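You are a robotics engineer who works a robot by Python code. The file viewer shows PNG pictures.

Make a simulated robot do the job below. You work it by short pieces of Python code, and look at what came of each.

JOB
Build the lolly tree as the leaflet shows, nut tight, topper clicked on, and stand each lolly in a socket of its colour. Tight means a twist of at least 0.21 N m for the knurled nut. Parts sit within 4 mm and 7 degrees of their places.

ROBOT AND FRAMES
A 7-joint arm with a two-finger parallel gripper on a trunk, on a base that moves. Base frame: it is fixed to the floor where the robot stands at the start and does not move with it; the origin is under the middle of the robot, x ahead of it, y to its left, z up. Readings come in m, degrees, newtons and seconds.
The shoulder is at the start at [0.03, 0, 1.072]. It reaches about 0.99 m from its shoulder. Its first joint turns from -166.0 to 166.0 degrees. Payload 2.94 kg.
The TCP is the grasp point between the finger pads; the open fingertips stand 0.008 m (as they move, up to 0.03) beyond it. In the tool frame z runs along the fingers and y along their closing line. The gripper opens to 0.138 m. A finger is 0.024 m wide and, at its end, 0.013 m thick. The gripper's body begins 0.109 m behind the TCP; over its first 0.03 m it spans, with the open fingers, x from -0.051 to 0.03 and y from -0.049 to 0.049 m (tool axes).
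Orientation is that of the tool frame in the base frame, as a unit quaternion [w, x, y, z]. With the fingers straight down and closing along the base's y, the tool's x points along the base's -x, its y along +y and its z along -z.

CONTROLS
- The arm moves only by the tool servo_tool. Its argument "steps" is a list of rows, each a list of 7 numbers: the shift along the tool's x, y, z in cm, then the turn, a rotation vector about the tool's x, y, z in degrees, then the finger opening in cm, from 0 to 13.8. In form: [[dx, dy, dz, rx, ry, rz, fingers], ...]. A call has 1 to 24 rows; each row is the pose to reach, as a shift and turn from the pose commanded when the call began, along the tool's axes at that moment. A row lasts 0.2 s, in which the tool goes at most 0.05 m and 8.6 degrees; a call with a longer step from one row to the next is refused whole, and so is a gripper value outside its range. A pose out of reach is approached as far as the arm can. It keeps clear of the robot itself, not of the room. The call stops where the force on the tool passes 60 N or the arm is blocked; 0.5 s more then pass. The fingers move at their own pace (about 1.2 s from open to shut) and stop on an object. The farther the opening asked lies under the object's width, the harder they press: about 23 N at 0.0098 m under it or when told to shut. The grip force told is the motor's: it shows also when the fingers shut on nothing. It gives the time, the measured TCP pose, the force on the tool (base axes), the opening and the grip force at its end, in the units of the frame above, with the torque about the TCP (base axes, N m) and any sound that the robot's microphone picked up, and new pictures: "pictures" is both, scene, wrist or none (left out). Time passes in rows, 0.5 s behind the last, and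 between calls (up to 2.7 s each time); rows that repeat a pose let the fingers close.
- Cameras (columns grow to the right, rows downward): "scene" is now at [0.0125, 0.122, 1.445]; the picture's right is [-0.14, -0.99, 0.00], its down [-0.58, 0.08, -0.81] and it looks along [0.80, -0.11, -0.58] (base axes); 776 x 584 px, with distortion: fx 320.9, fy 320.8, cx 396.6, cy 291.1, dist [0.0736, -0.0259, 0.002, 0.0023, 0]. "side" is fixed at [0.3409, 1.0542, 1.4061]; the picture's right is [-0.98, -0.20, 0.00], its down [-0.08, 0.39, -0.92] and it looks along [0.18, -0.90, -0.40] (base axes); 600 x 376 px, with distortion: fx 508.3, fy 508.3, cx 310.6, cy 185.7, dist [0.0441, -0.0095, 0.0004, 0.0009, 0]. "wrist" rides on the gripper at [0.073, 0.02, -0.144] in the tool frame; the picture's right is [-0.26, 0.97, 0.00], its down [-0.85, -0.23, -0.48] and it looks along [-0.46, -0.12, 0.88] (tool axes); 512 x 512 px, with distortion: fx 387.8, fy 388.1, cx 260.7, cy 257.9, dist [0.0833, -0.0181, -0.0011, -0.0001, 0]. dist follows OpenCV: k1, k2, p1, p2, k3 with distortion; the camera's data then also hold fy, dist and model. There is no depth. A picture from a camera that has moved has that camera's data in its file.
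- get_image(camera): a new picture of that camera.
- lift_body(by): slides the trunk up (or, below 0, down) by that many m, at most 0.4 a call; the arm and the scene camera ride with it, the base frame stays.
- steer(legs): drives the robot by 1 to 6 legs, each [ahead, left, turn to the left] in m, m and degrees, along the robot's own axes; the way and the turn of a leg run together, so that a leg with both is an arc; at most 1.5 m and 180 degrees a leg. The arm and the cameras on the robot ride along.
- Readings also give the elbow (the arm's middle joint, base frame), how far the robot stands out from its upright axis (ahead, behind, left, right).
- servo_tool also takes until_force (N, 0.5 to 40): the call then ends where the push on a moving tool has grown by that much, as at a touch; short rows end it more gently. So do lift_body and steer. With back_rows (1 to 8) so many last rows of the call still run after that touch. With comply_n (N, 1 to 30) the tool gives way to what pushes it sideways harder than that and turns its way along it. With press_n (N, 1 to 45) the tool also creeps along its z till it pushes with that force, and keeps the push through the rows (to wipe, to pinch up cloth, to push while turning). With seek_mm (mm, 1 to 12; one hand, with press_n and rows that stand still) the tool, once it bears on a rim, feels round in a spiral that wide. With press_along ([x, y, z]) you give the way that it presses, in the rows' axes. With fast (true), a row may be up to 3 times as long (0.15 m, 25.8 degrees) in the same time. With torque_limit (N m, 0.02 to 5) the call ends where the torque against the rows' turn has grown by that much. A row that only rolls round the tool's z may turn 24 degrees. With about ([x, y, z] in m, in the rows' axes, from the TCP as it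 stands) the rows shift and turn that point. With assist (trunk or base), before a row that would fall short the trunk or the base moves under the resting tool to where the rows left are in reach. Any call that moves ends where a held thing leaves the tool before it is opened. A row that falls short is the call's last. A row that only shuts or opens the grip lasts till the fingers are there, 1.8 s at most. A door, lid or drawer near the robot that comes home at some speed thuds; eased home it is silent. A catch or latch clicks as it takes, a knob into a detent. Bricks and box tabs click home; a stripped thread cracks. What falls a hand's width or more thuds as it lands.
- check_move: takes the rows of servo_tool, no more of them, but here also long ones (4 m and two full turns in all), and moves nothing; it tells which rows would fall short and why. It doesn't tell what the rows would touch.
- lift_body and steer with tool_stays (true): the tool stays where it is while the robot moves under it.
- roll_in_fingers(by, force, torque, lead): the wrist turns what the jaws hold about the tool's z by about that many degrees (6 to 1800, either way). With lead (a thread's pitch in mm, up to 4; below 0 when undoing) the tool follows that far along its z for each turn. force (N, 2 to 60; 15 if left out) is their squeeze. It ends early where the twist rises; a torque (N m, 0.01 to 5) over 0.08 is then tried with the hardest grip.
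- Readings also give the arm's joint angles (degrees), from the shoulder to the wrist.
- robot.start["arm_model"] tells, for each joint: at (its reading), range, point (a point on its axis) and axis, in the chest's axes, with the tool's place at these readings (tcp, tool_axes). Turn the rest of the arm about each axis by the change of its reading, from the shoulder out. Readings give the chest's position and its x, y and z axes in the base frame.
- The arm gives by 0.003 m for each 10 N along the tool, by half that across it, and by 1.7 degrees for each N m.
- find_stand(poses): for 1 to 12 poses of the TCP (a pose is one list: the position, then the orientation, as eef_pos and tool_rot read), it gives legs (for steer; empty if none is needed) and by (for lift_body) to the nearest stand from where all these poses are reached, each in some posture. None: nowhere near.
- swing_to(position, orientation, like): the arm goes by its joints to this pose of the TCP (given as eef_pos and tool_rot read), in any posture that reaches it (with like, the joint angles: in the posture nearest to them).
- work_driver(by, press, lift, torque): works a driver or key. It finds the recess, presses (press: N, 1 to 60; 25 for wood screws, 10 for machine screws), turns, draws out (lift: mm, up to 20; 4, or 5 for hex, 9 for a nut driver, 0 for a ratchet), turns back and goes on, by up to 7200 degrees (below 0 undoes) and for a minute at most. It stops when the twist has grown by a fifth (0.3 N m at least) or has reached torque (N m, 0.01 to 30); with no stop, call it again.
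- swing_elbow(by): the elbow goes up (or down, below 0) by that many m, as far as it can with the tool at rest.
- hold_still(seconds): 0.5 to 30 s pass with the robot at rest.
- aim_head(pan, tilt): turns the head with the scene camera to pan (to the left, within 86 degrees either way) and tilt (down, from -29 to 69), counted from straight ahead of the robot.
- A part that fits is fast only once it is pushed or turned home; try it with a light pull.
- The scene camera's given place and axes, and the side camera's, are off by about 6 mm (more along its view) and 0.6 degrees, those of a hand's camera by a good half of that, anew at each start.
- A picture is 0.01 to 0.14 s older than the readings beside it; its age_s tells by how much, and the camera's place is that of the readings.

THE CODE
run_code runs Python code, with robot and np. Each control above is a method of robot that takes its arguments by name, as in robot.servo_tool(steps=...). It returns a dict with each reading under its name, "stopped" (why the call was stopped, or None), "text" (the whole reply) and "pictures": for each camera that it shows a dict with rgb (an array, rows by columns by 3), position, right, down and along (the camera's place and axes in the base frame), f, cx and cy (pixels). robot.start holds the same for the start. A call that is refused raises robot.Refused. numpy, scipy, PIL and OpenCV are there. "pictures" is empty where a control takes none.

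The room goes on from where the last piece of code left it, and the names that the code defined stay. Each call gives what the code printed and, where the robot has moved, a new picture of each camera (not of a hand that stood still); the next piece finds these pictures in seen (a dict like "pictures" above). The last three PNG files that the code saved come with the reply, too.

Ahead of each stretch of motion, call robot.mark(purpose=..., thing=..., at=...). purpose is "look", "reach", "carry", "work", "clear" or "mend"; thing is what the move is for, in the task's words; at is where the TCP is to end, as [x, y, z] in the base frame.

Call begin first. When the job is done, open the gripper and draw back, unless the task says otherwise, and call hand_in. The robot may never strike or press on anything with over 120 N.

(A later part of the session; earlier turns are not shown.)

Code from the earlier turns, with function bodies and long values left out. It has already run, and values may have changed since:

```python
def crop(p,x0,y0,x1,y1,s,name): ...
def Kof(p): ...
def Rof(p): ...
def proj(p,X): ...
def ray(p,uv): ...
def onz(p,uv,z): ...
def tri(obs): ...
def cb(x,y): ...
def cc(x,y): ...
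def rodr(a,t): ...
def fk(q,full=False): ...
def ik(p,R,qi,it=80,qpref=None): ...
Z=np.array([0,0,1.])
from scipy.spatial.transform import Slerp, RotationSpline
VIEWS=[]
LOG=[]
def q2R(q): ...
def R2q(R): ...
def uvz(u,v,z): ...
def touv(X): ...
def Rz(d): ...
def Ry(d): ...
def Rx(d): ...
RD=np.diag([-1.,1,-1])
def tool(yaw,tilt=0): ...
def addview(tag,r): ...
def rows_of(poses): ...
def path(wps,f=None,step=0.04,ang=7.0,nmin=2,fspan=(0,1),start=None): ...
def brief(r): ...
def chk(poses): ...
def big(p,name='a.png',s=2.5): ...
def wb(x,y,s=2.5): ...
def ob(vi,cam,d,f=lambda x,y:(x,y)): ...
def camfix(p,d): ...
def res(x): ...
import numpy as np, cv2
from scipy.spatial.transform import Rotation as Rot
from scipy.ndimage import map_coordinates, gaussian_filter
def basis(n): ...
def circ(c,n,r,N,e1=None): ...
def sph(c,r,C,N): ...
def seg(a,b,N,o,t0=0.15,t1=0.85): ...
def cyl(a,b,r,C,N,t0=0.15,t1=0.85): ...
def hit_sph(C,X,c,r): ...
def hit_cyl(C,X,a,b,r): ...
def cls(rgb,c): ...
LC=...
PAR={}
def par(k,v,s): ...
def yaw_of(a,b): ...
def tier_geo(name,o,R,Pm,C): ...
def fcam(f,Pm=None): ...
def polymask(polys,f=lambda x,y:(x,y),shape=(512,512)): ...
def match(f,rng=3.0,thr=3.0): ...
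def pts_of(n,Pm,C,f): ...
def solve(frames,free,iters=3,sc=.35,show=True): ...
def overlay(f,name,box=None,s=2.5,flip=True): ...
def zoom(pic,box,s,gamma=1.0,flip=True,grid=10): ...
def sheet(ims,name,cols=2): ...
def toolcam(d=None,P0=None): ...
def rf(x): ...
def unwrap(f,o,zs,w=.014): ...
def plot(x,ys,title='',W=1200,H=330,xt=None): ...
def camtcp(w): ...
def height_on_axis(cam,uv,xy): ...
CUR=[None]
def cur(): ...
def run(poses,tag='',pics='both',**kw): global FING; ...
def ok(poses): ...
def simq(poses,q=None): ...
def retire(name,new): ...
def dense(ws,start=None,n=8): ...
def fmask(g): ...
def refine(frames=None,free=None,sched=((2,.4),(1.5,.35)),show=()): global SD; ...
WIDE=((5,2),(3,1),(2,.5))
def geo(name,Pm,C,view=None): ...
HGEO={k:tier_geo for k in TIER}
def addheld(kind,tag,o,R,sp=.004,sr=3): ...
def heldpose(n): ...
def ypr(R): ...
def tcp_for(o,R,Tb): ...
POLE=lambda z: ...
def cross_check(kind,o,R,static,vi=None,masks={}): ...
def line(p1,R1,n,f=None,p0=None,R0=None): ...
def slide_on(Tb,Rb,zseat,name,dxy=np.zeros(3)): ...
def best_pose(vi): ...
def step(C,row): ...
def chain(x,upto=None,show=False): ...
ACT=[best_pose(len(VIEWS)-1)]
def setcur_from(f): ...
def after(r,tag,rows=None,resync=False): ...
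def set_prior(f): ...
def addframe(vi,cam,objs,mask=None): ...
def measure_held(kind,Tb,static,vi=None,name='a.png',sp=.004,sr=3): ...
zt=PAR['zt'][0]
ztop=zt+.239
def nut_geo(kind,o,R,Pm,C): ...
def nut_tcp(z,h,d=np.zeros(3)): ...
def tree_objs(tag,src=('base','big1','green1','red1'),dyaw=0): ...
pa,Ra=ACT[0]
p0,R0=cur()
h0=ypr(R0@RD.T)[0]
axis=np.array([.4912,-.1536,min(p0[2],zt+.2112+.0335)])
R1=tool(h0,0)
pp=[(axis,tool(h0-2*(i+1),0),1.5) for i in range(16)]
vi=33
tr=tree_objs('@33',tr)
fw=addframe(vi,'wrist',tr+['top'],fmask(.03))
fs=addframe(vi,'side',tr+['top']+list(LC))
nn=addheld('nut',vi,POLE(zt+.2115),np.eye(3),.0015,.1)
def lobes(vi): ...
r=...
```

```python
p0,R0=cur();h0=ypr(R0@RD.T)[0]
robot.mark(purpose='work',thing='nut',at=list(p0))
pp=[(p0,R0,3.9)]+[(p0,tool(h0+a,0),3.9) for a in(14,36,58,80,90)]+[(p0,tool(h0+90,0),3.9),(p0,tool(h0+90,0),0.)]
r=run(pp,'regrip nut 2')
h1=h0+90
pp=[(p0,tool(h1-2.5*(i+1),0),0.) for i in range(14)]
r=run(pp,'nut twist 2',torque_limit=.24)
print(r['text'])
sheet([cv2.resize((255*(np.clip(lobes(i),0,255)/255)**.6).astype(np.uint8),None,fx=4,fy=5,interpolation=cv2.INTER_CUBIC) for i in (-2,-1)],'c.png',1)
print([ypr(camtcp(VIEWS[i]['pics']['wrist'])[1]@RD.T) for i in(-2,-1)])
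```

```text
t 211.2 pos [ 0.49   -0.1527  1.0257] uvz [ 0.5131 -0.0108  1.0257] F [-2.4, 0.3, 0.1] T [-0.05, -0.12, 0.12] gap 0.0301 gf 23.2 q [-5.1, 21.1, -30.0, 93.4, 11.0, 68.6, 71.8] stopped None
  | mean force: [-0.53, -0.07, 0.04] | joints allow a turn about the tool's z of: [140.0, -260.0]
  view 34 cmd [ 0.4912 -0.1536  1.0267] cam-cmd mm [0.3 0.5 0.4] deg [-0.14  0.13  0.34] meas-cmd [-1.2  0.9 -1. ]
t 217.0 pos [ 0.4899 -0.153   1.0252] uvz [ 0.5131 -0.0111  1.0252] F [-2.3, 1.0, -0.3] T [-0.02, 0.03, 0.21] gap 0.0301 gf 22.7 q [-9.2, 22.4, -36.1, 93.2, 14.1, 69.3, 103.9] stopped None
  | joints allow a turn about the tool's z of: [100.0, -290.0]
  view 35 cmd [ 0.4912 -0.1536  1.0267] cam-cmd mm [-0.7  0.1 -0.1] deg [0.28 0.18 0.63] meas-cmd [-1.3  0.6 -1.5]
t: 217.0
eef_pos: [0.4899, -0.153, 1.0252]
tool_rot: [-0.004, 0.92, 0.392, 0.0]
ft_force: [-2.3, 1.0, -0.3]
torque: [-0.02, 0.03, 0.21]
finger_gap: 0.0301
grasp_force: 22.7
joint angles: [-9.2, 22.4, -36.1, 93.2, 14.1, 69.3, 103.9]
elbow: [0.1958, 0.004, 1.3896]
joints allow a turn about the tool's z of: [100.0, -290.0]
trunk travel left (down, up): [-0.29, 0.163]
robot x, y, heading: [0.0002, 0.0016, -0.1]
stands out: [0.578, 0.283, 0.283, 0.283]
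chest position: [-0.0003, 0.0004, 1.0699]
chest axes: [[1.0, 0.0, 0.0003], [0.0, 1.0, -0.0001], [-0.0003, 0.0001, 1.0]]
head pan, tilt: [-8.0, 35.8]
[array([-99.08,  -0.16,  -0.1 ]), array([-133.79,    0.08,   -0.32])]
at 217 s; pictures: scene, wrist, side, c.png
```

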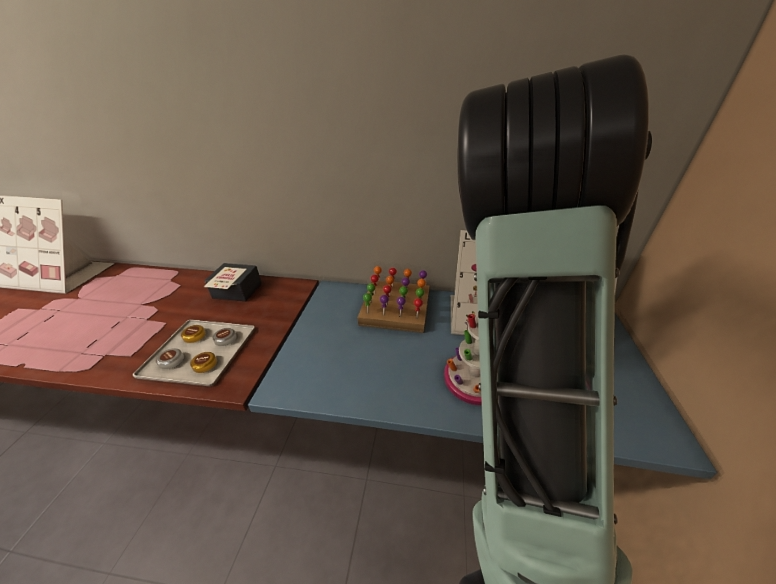

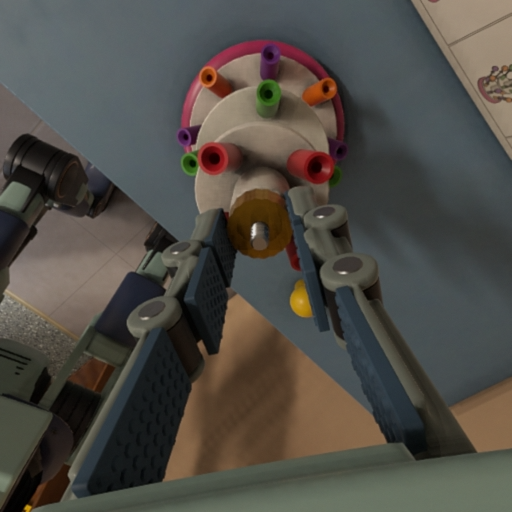

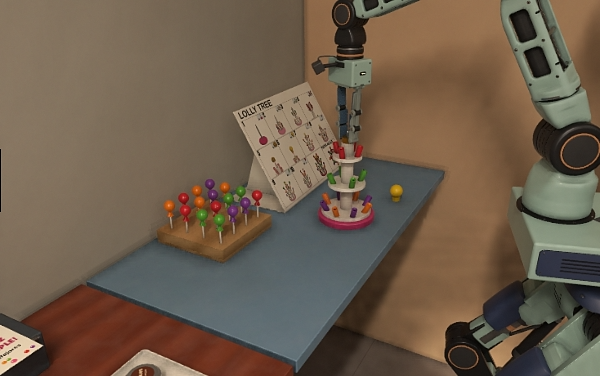

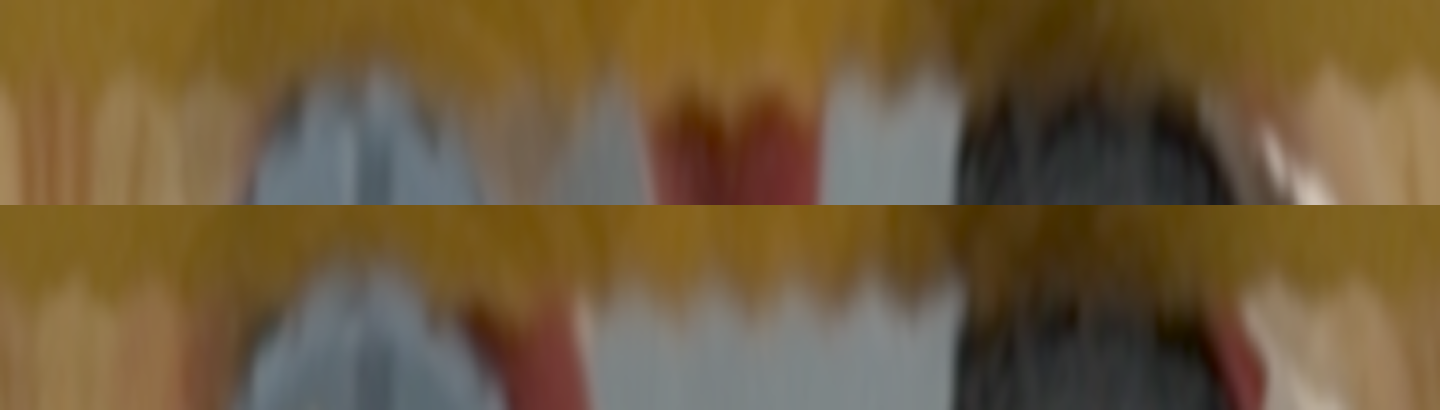

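```python
def lobe_phase(vi,show=False):
    im=lobes(vi);g=np.linalg.norm(np.gradient(gaussian_filter(im,(1.5,1,0)),axis=0),axis=2);a=np.arange(135,226);j=np.argmax(g[8:36,a],0)+8;j=j-np.polyval(np.polyfit(a,j,2),a)
    return {N:(round(abs(np.sum(j*np.exp(1j*np.radians(a)*N)))/len(a),2),round((np.degrees(np.angle(np.sum(j*np.exp(1j*np.radians(a)*N))))/N-ypr(camtcp(VIEWS[vi]['pics']['wrist'])[1]@RD.T)[0])%(360/N),1)) for N in(16,18,20,22)}
for i in(30,31,32,33,34,35): print(i,lobe_phase(i))
p0,R0=cur();h0=ypr(R0@RD.T)[0]
r=run([(p0,R0,3.5)],'unload')
pp=[(p0,R0,0.)]+[(p0,tool(h0-1.0*(i+1),0),0.) for i in range(8)]
r=run(pp,'nut twist 3',torque_limit=.22)
print(r['text'])
```

```text
30 {16: (np.float64(1.45), np.float64(16.3)), 18: (np.float64(1.52), np.float64(17.7)), 20: (np.float64(1.51), np.float64(17.2)), 22: (np.float64(0.89), np.float64(0.6))}
31 {16: (np.float64(0.59), np.float64(3.1)), 18: (np.float64(1.12), np.float64(0.7)), 20: (np.float64(0.69), np.float64(16.7)), 22: (np.float64(0.19), np.float64(5.2))}
32 {16: (np.float64(0.42), np.float64(2.3)), 18: (np.float64(1.14), np.float64(0.5)), 20: (np.float64(1.03), np.float64(16.5)), 22: (np.float64(0.25), np.float64(13.2))}
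33 {16: (np.float64(0.23), np.float64(10.6)), 18: (np.float64(0.43), np.float64(1.7)), 20: (np.float64(0.82), np.float64(1.7)), 22: (np.float64(0.47), np.float64(2.3))}
34 {16: (np.float64(1.34), np.float64(11.2)), 18: (np.float64(1.7), np.float64(0.3)), 20: (np.float64(0.74), np.float64(9.6)), 22: (np.float64(0.21), np.float64(10.0))}
35 {16: (np.float64(0.54), np.float64(6.5)), 18: (np.float64(0.88), np.float64(2.1)), 20: (np.float64(0.87), np.float64(15.6)), 22: (np.float64(0.28), np.float64(8.9))}
t 217.6 pos [ 0.4922 -0.1531  1.0262] uvz [ 0.5154 -0.0106  1.0262] F [0.2, 0.7, 0.2] T [-0.01, -0.02, 0.0] gap 0.0349 gf 0.0 q [-9.3, 22.4, -36.2, 93.1, 14.2, 69.4, 104.5] stopped None
  | mean force: [-0.92, 0.17, -0.22] | joints allow a turn about the tool's z of: [100.0, -290.0]
  view 36 cmd [ 0.4912 -0.1536  1.0267] cam-cmd mm [ 0.8 -1.2  1.4] deg [0.27 0.19 0.03] meas-cmd [ 1.   0.5 -0.5]
t 220.3 pos [ 0.4894 -0.1534  1.0262] uvz [ 0.5127 -0.0117  1.0262] F [-0.8, -0.1, 0.1] T [0.09, 0.11, -0.07] gap 0.0293 gf 23.4 q [-9.8, 22.4, -36.9, 93.3, 14.4, 69.3, 107.9] stopped stopped in row 6: the torque grew by the amount asked; the commanded pose is now the measured one
  | joints allow a turn about the tool's z of: [100.0, -300.0] | stopped in row 6: the torque grew by the amount asked; the commanded pose is now the measured one
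  view 37 cmd [ 0.4912 -0.1536  1.0267] cam-cmd mm [-0.4  1.9  1.2] deg [0.3  0.2  1.34] meas-cmd [-1.8  0.2 -0.5]
t: 220.3
eef_pos: [0.4894, -0.1534, 1.0262]
tool_rot: [-0.004, 0.933, 0.359, 0.001]
ft_force: [-0.8, -0.1, 0.1]
torque: [0.09, 0.11, -0.07]
finger_gap: 0.0293
grasp_force: 23.4
joint angles: [-9.8, 22.4, -36.9, 93.3, 14.4, 69.3, 107.9]
elbow: [0.1929, 0.0081, 1.3931]
joints allow a turn about the tool's z of: [100.0, -300.0]
trunk travel left (down, up): [-0.29, 0.164]
robot x, y, heading: [0.0002, 0.0016, -0.1]
stands out: [0.58, 0.283, 0.283, 0.283]
chest position: [0.0, 0.0003, 1.0699]
chest axes: [[1.0, 0.0, 0.0], [0.0, 1.0, 0.0], [0.0, 0.0, 1.0]]
head pan, tilt: [-8.0, 35.8]
stopped in row 6: the torque grew by the amount asked; the commanded pose is now the measured one
at 220 s; pictures: scene, wrist, side
```

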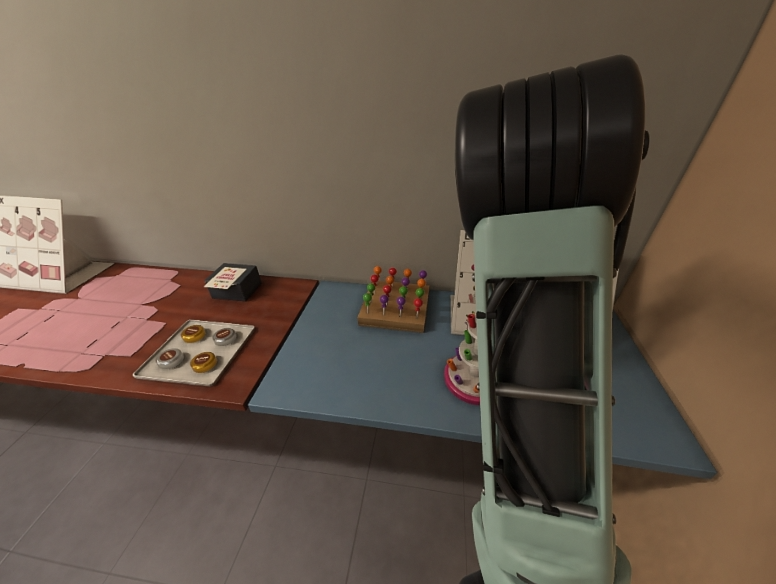

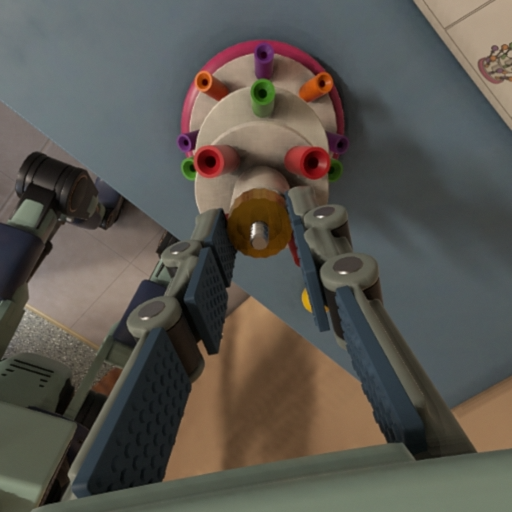

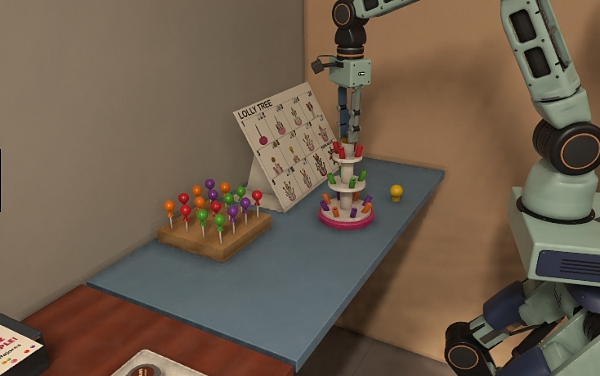

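```python
tp,tR=camtcp(VIEWS[-1]['pics']['wrist']);CUR[0]=(np.array([.4908,-.1532,1.0272]),Slerp([0,1],Rot.from_matrix([tR,VIEWS[-1]['R']]))(.5).as_matrix())
p0,R0=cur();h0=ypr(R0@RD.T)[0]
robot.mark(purpose='clear',thing='nut',at=list(p0+.04*Z))
r=run([(p0,R0,4.8)],'release nut')
Rg=tool(-60,0);G=np.array([*PAR['top'],zt+.029+.020])
robot.mark(purpose='reach',thing='topper',at=list(G))
w1=p0+.04*Z;w3=G+.05*Z;w2=w1+(w3-w1)*.65;w2[2]=1.02
pp=path([(w1,tool(h0+8,0)),(w2,tool(-92,0)),(w3,Rg)],f=5.2,step=.035,ang=7.5)
for p,R,f in pp: print((p-POLE(0)).round(3))
if ok(pp): r=run(pp,'A topper')
TREE=tr
f=addframe(len(VIEWS)-1,'wrist',['top']+TREE,fmask(r['finger_gap']))
refine([f],[f['key']],WIDE);setcur_from(f);print('act-cmd',(ACT[0][0]-cur()[0])*1000);overlay(f,'a.png')
```

```text
t 220.8 pos [ 0.4894 -0.1535  1.0263] uvz [ 0.5128 -0.0118  1.0263] F [-0.4, 0.6, -0.4] T [-0.01, 0.02, 0.01] gap 0.048 gf 0.1 q [-9.8, 22.4, -36.8, 93.4, 14.4, 69.3, 107.7] stopped None
  | mean force: [-0.06, 0.15, 0.21] | joints allow a turn about the tool's z of: [100.0, -300.0]
  view 38 cmd [ 0.4908 -0.1532  1.0272] cam-cmd mm [-1.  -0.7  1. ] deg [-0.17 -0.04  0.16] meas-cmd [-1.4 -0.3 -0.9]
[-0.     0.     1.045]
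[-0.     0.     1.067]
[-0.008 -0.008  1.064]
[-0.023 -0.024  1.057]
[-0.043 -0.045  1.048]
[-0.063 -0.067  1.036]
[-0.079 -0.084  1.023]
[-0.091 -0.096  1.005]
[-0.102 -0.108  0.979]
[-0.111 -0.118  0.949]
[-0.118 -0.125  0.918]
[-0.124 -0.131  0.892]
[-0.126 -0.133  0.881]
t 223.8 pos [ 0.3643 -0.2866  0.8792] uvz [ 0.4295 -0.1743  0.8792] F [0.1, -0.1, 0.3] T [0.01, -0.01, -0.01] gap 0.0513 gf 0.1 q [19.8, 25.9, -25.1, 113.3, 15.4, 43.9, 6.0] stopped None
  | joints allow a turn about the tool's z of: [200.0, -240.0]
  view 39 cmd [ 0.3655 -0.2864  0.881 ] cam-cmd mm [-1.2 -1.1 -0.9] deg [-0.1  -0.13  0.12] meas-cmd [-1.2 -0.2 -1.8]
n 66 median|r| 0.157 >1px 0.0
act-cmd [-0.8136 -1.6537 -1.5639]
at 224 s; pictures: scene, wrist, side, a.png
```

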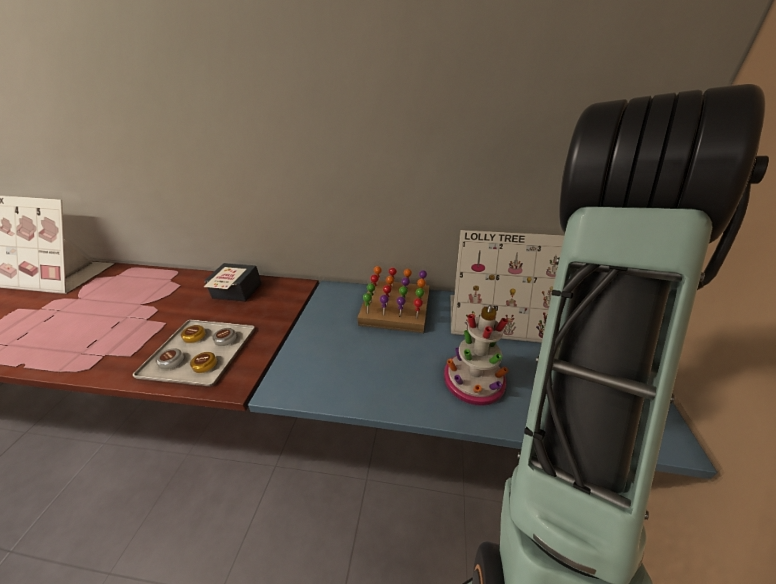

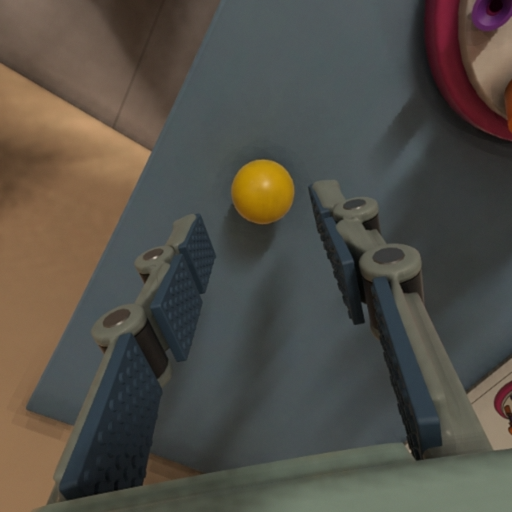

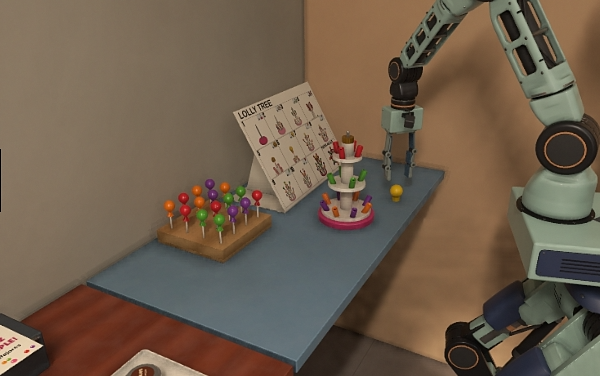

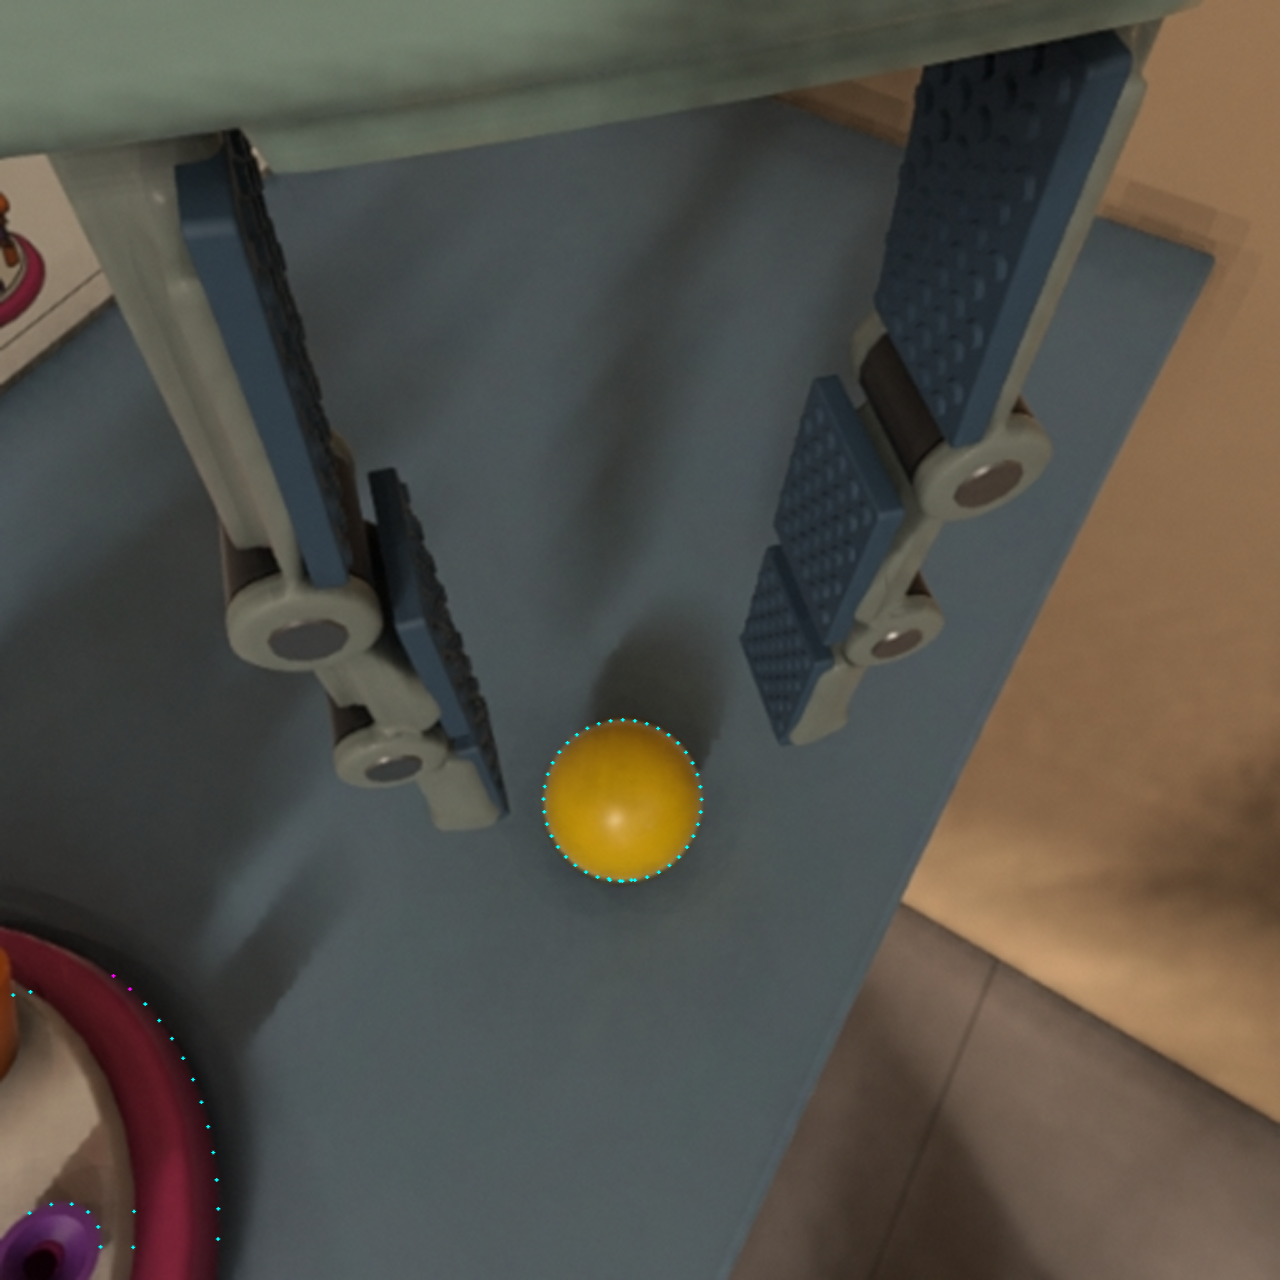

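```python
def nudge(a=.7,b=.5):
    p,R=cur();pa,Ra=ACT[0];CUR[0]=(p+a*(pa-p),Rot.from_rotvec(b*Rot.from_matrix(Ra@R.T).as_rotvec()).as_matrix()@R)
nudge(.9,.6)
pp=path([(G,Rg)],f=4.8,step=.016)
if ok(pp): r=run(pp,'at topper')
f=addframe(len(VIEWS)-1,'wrist',['top']+TREE,fmask(r['finger_gap']))
refine([f],[f['key']],WIDE);setcur_from(f);pa,Ra=ACT[0];e=Ra.T@(np.array([*PAR['top'],zt+.029])-pa);print('ball in tool',e*1000,ypr(Ra@RD.T))
p0,R0=cur();p1=p0+R0@np.array([0,e[1],0]) if abs(e[1])>.0004 else p0
r=run(([(p1,R0,4.8)] if p1 is not p0 else [])+[(p1,R0,2.2)],'grip topper')
def top_geo(kind,o,R,Pm,C):
    r_,h,rc=Pm['top_d'];n=R[:,2];X,T_,O=circ(o,n,rc,24,R[:,0])
    return [('tball','yellow',sph(o+n*h,r_,C,60)),('tneck','yellow',cyl(o,o+n*.012,rc,C,4)),('tfoot','yellow',(X,T_,O),np.sum((X-C)*O,1)<0)],[('s',o+n*h,r_),('c',o,o+n*h,rc)]
HGEO['top']=top_geo
Tt=(np.array([e[0],0,e[2]+.029]),Ra.T@Rz(-60))
Tt,f,n=measure_held('top',Tt,TREE,sp=.001,sr=.2)
sheet([zoom(VIEWS[i]['pics']['side'],(375,165,420,210),12) for i in (-3,-1)],'b.png')
```

```text
t 225.3 pos [ 0.3657 -0.2863  0.8302] uvz [ 0.4308 -0.1737  0.8302] F [-0.9, 0.1, -0.9] T [0.01, -0.01, 0.02] gap 0.0478 gf 0.0 q [21.8, 31.5, -22.3, 114.4, 18.7, 37.6, 3.7] stopped None
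  | joints allow a turn about the tool's z of: [200.0, -240.0]
  view 40 cmd [ 0.3655 -0.2864  0.831 ] cam-cmd mm [ 1.  -0.8  1. ] deg [-0.16  0.01  0.13] meas-cmd [ 0.2  0.1 -0.8]
n 48 median|r| 0.217 >1px 0.042
ball in tool [ 1.5037 -1.2271 21.0567] [-59.96  -0.13  -0.01]
t 226.1 pos [ 0.3648 -0.2861  0.8316] uvz [ 0.4298 -0.1737  0.8316] F [0.6, 0.8, -0.2] T [-0.01, -0.02, -0.01] gap 0.0348 gf 22.9 q [22.2, 31.5, -22.1, 114.3, 18.9, 37.8, 3.3] stopped None
  | joints allow a turn about the tool's z of: [200.0, -240.0]
  view 41 cmd [ 0.3644 -0.287   0.831 ] cam-cmd mm [ 2.2 -1.   0.4] deg [ 0.18 -0.02  0.27] meas-cmd [0.4 0.9 0.6]
n 39 median|r| 0.163 >1px 0.077
 act-cmd [2.09 0.01 0.61] held at [ 0.3663 -0.2864  0.7817] ypr [-59.86   0.15   0.02] in hand [ 0.5 -0.  49.9] 
 moved in hand mm [-0.98 -0.   -0.13] deg [ 0.14 -0.07 -0.04]
at 226 s; pictures: scene, wrist, side, a.png, b.png
```

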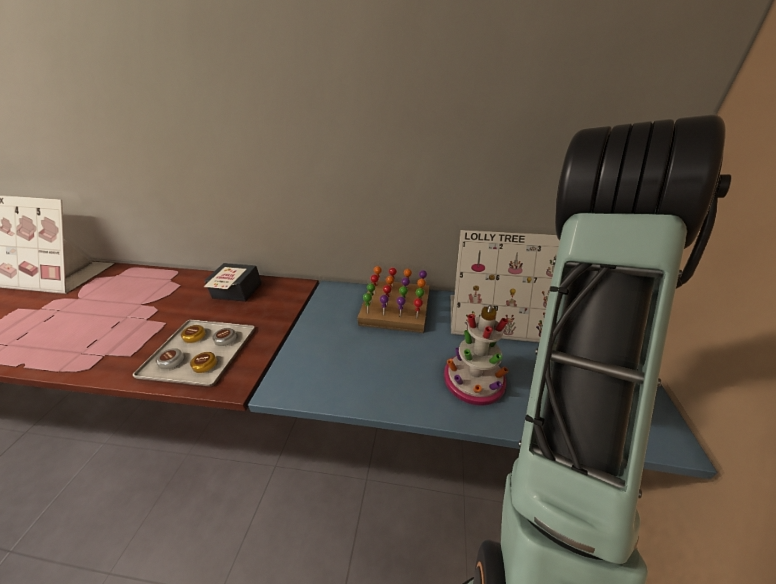

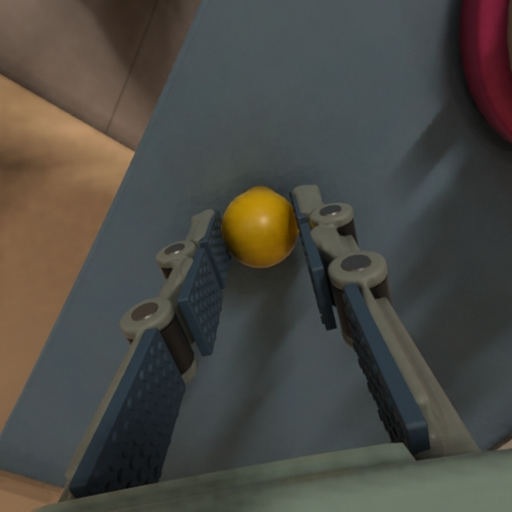

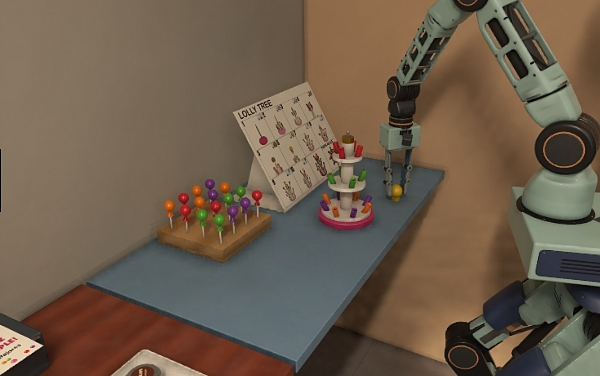

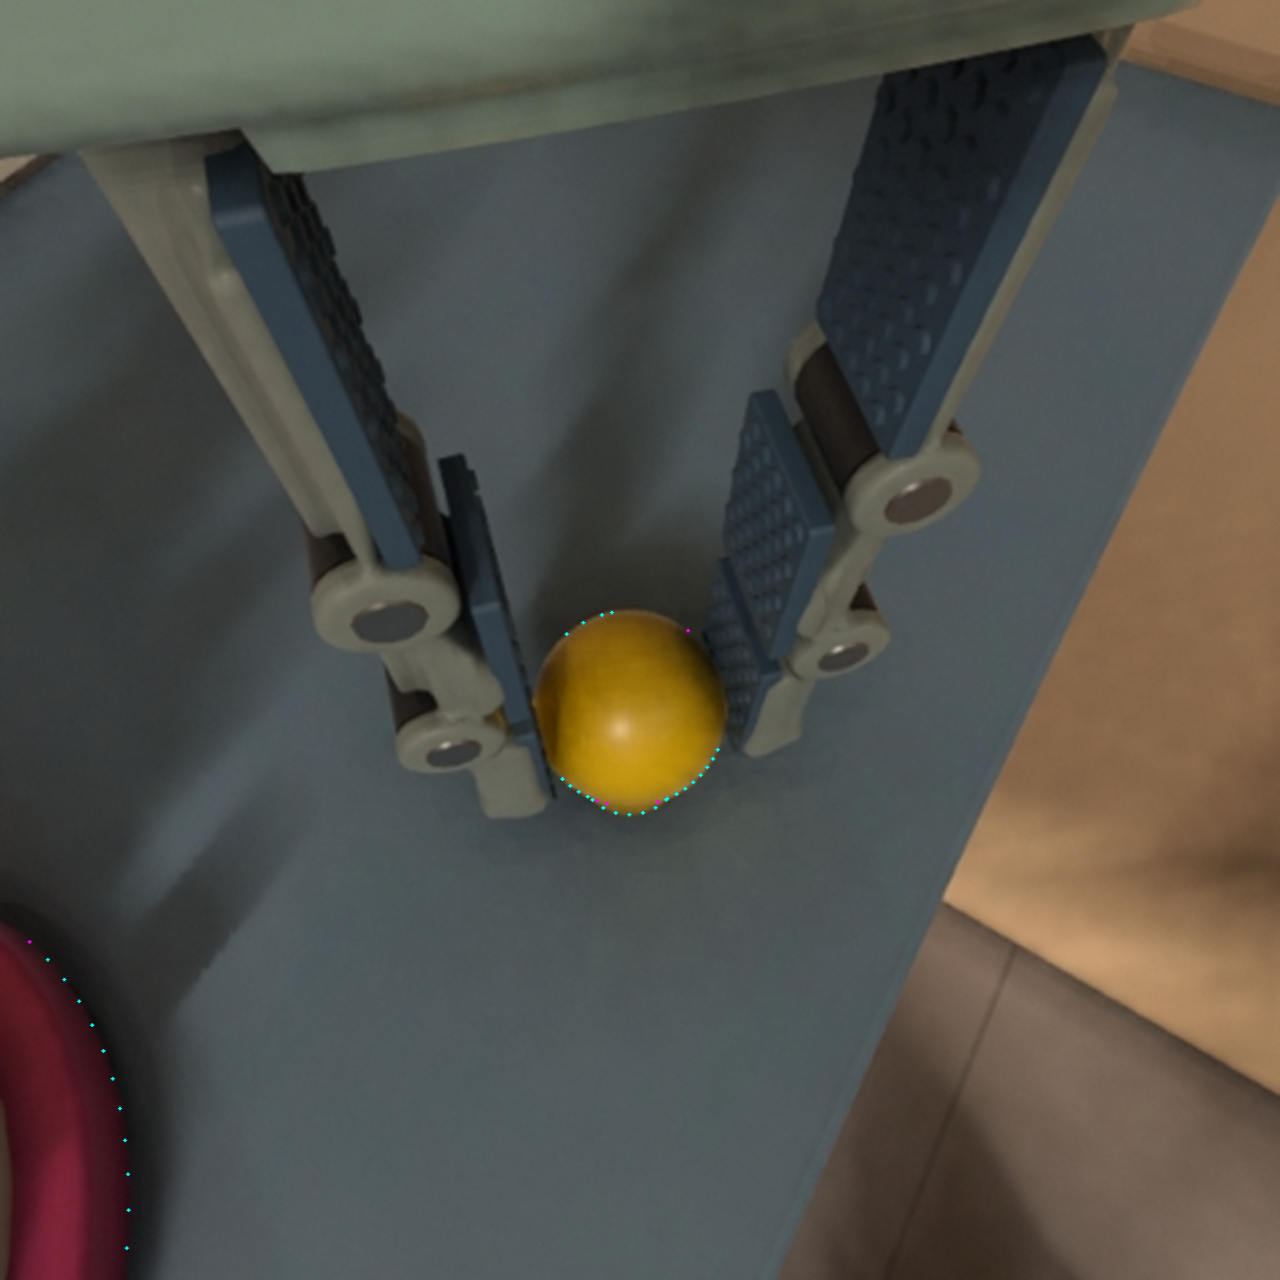

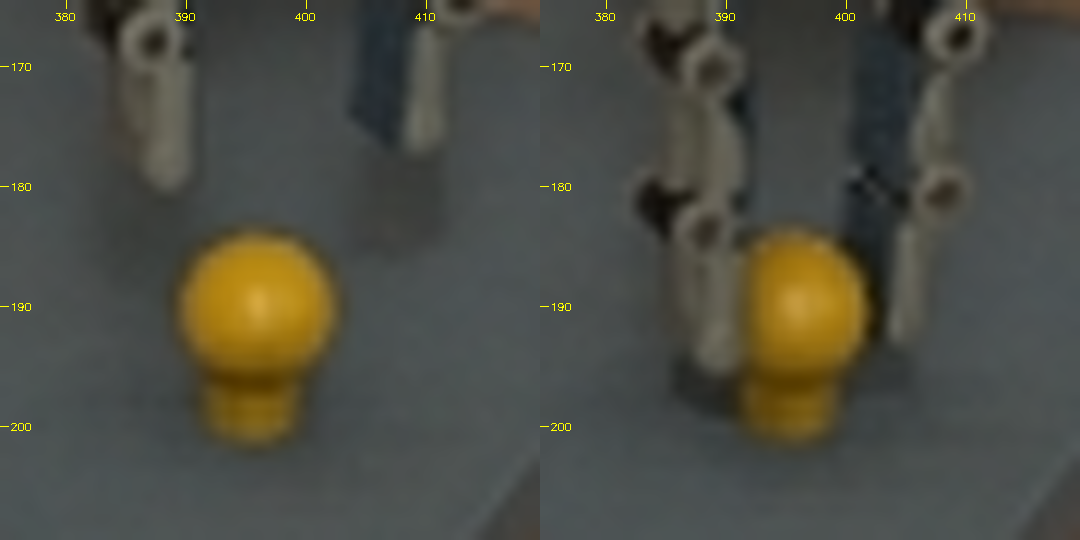

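```python
nudge(.45,.3)
AXY=np.array([.4912,-.1541]);POLE=lambda z:np.array([*AXY,z])
def top_tcp(z,d=np.zeros(3),h=-50):
    R=tool(h,0);return POLE(z)+d-R@Tt[0],R
p0,R0=cur();p1,R1=top_tcp(ztop+.008)
robot.mark(purpose='carry',thing='topper',at=list(top_tcp(ztop-.013)[0]))
w1=p0+Z*.1;w2=p0+(p1-p0)*.5;w2[2]=p1[2]+.004
pp=path([(w1,R0),(w2,R1),(p1,R1)],step=.035)
if ok(pp): r=run(pp,'topper over stud')
Tt2,f,n=measure_held('top',Tt,TREE,sp=.001,sr=.2)
o,R=heldpose(n);print('wrist: off pole mm',(o-POLE(ztop))*1000)
fs=cross_check('top',o,R,TREE)
sheet([zoom(r['pictures']['side'],(320,95,380,165),10),zoom(r['pictures']['scene'],(460,270,520,340),10)],'b.png')
```

```text
t 229.2 pos [ 0.4913 -0.1528  1.0784] uvz [ 0.5144 -0.0106  1.0784] F [-0.5, 0.0, 0.2] T [-0.01, -0.02, 0.03] gap 0.0348 gf 22.9 q [2.9, 18.1, -19.8, 87.0, 6.1, 76.0, 26.8] stopped None
  | joints allow a turn about the tool's z of: [190.0, -210.0]
  view 42 cmd [ 0.4915 -0.1545  1.0789] cam-cmd mm [ 1.7 -1.3  1.5] deg [-0.22  0.02 -0.08] meas-cmd [-0.2  1.7 -0.5]
n 263 median|r| 0.247 >1px 0.042
 act-cmd [ 0.98 -0.18  0.45] held at [ 0.4921 -0.1548  1.0278] ypr [-50.06  -0.06  -0.24] in hand [ 0.2 -0.3 51.6] 
 moved in hand mm [-0.28 -0.31  1.65] deg [ 0.01 -0.04 -0.09]
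wrist: off pole mm [ 0.9027 -0.6977  6.8063]
n 969 median|r| 0.235 >1px 0.04
 fixed cams: held at [ 0.4922 -0.1535  1.0295] diff mm [0.08 1.26 1.75] +- [0.27 0.29 0.26]
at 229 s; pictures: scene, wrist, side, a.png, b.png
```

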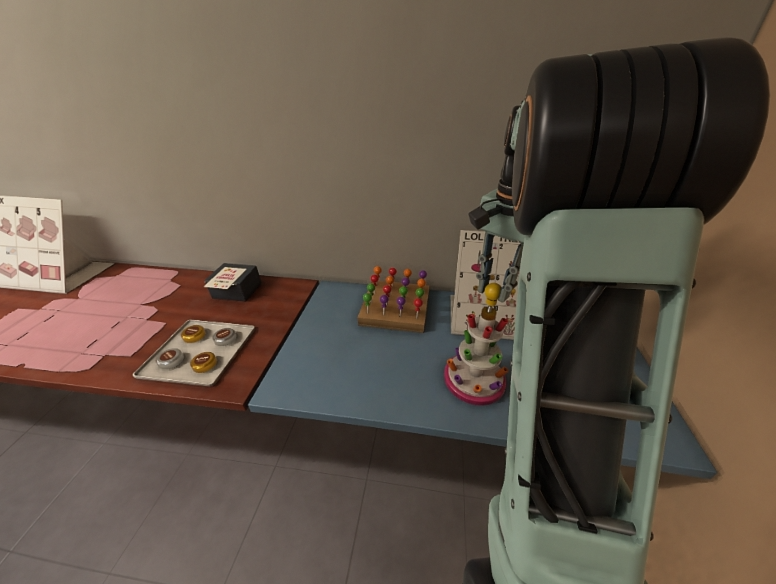

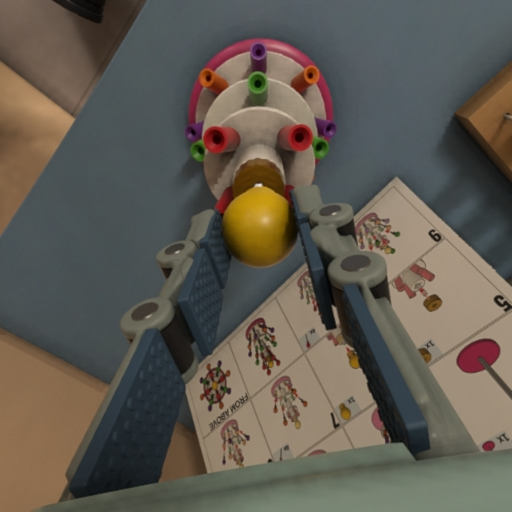

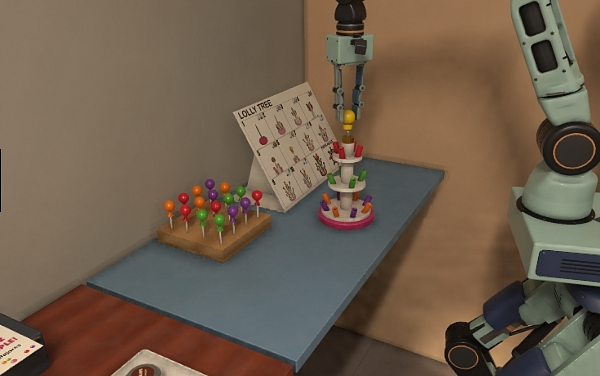

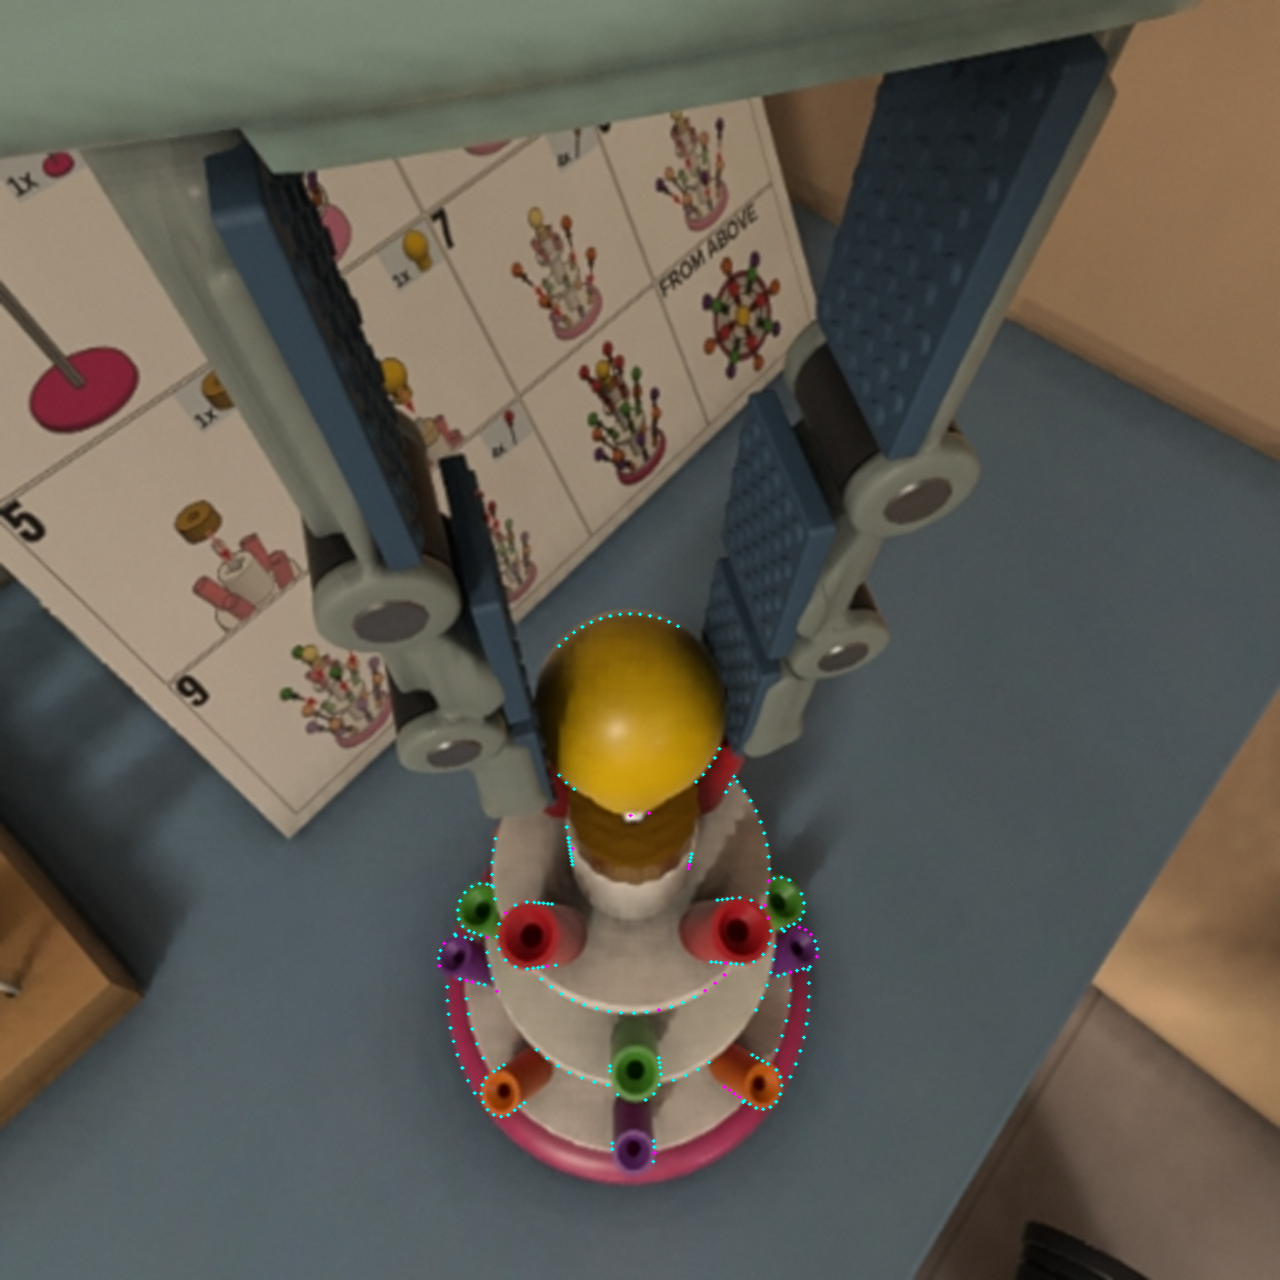

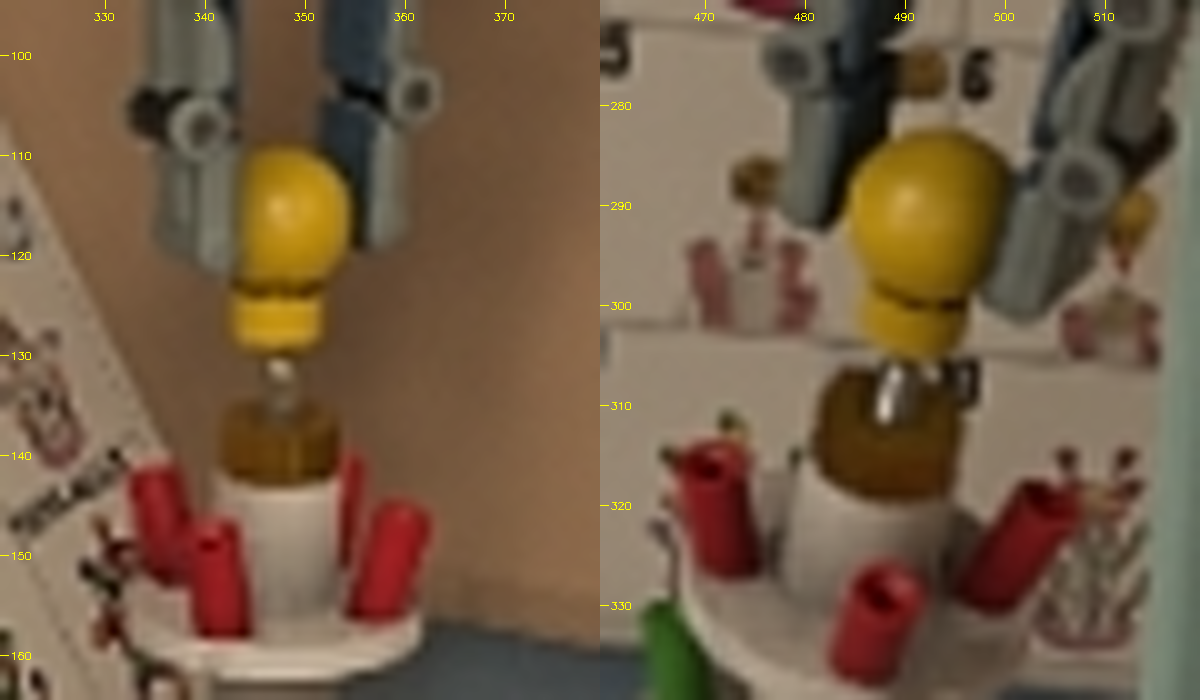

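```python
dn=np.array([-.0009,.0003,0])
pa,Ra=top_tcp(ztop+.003,dn);pb,_=top_tcp(zt+.2255-.002,dn)
robot.mark(purpose='work',thing='topper',at=list(pb))
r=run(line(pa,Ra,2)+line(pb,Ra,9,p0=pa,R0=Ra),'topper touch',until_force=4)
print(r['text'])
Tt2,f,n=measure_held('top',Tt,TREE,sp=.0005,sr=.2)
o,R=heldpose(n);print('over nut top mm',(o-POLE(zt+.2255))*1000)
sheet([zoom(r['pictures']['side'],(320,95,380,165),10),zoom(r['pictures']['scene'],(460,270,520,340),10)],'b.png')
```

```text
t 231.9 pos [ 0.4906 -0.1514  1.0593] uvz [ 0.5133 -0.0094  1.0593] F [0.2, -0.7, -0.8] T [0.05, -0.02, 0.01] gap 0.0348 gf 23.0 q [2.9, 18.2, -19.6, 89.8, 6.3, 73.0, 26.6] stopped stopped in row 11: the force on the tool changed by as much as was asked; the commanded pose now lies on the row's line, as far along as the tool got
  | joints allow a turn about the tool's z of: [190.0, -210.0] | heard: snap | stopped in row 11: the force on the tool changed by as much as was asked; the commanded pose now lies on the row's line, as far along as the tool got
  view 43 cmd [ 0.4906 -0.1542  1.0611] cam-cmd mm [ 0.5  0.7 -0.2] deg [-0.11 -0.06 -0.04] meas-cmd [-0.   2.8 -1.8]
t: 231.9
eef_pos: [0.4906, -0.1514, 1.0593]
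tool_rot: [0.0, 0.424, 0.906, 0.0]
ft_force: [0.2, -0.7, -0.8]
torque: [0.05, -0.02, 0.01]
finger_gap: 0.0348
grasp_force: 23.0
joint angles: [2.9, 18.2, -19.6, 89.8, 6.3, 73.0, 26.6]
elbow: [0.1715, -0.0192, 1.4045]
joints allow a turn about the tool's z of: [190.0, -210.0]
trunk travel left (down, up): [-0.29, 0.164]
robot x, y, heading: [0.0002, 0.0016, -0.1]
stands out: [0.546, 0.283, 0.283, 0.283]
chest position: [0.0, 0.0002, 1.0699]
chest axes: [[1.0, 0.0, 0.0], [0.0, 1.0, 0.0001], [0.0, -0.0001, 1.0]]
head pan, tilt: [-8.0, 35.8]
heard: snap
stopped in row 11: the force on the tool changed by as much as was asked; the commanded pose now lies on the row's line, as far along as the tool got
n 240 median|r| 0.217 >1px 0.033
 act-cmd [ 0.41  0.07 -0.03] held at [ 0.4907 -0.1535  1.0106] ypr [-50.03  -0.02  -0.16] in hand [ 0.8  0.1 50.4] 
 moved in hand mm [0.25 0.12 0.5 ] deg [ 0.05  0.   -0.12]
over nut top mm [-0.4953  0.5908  3.1489]
at 232 s; pictures: scene, wrist, side, a.png, b.png
```

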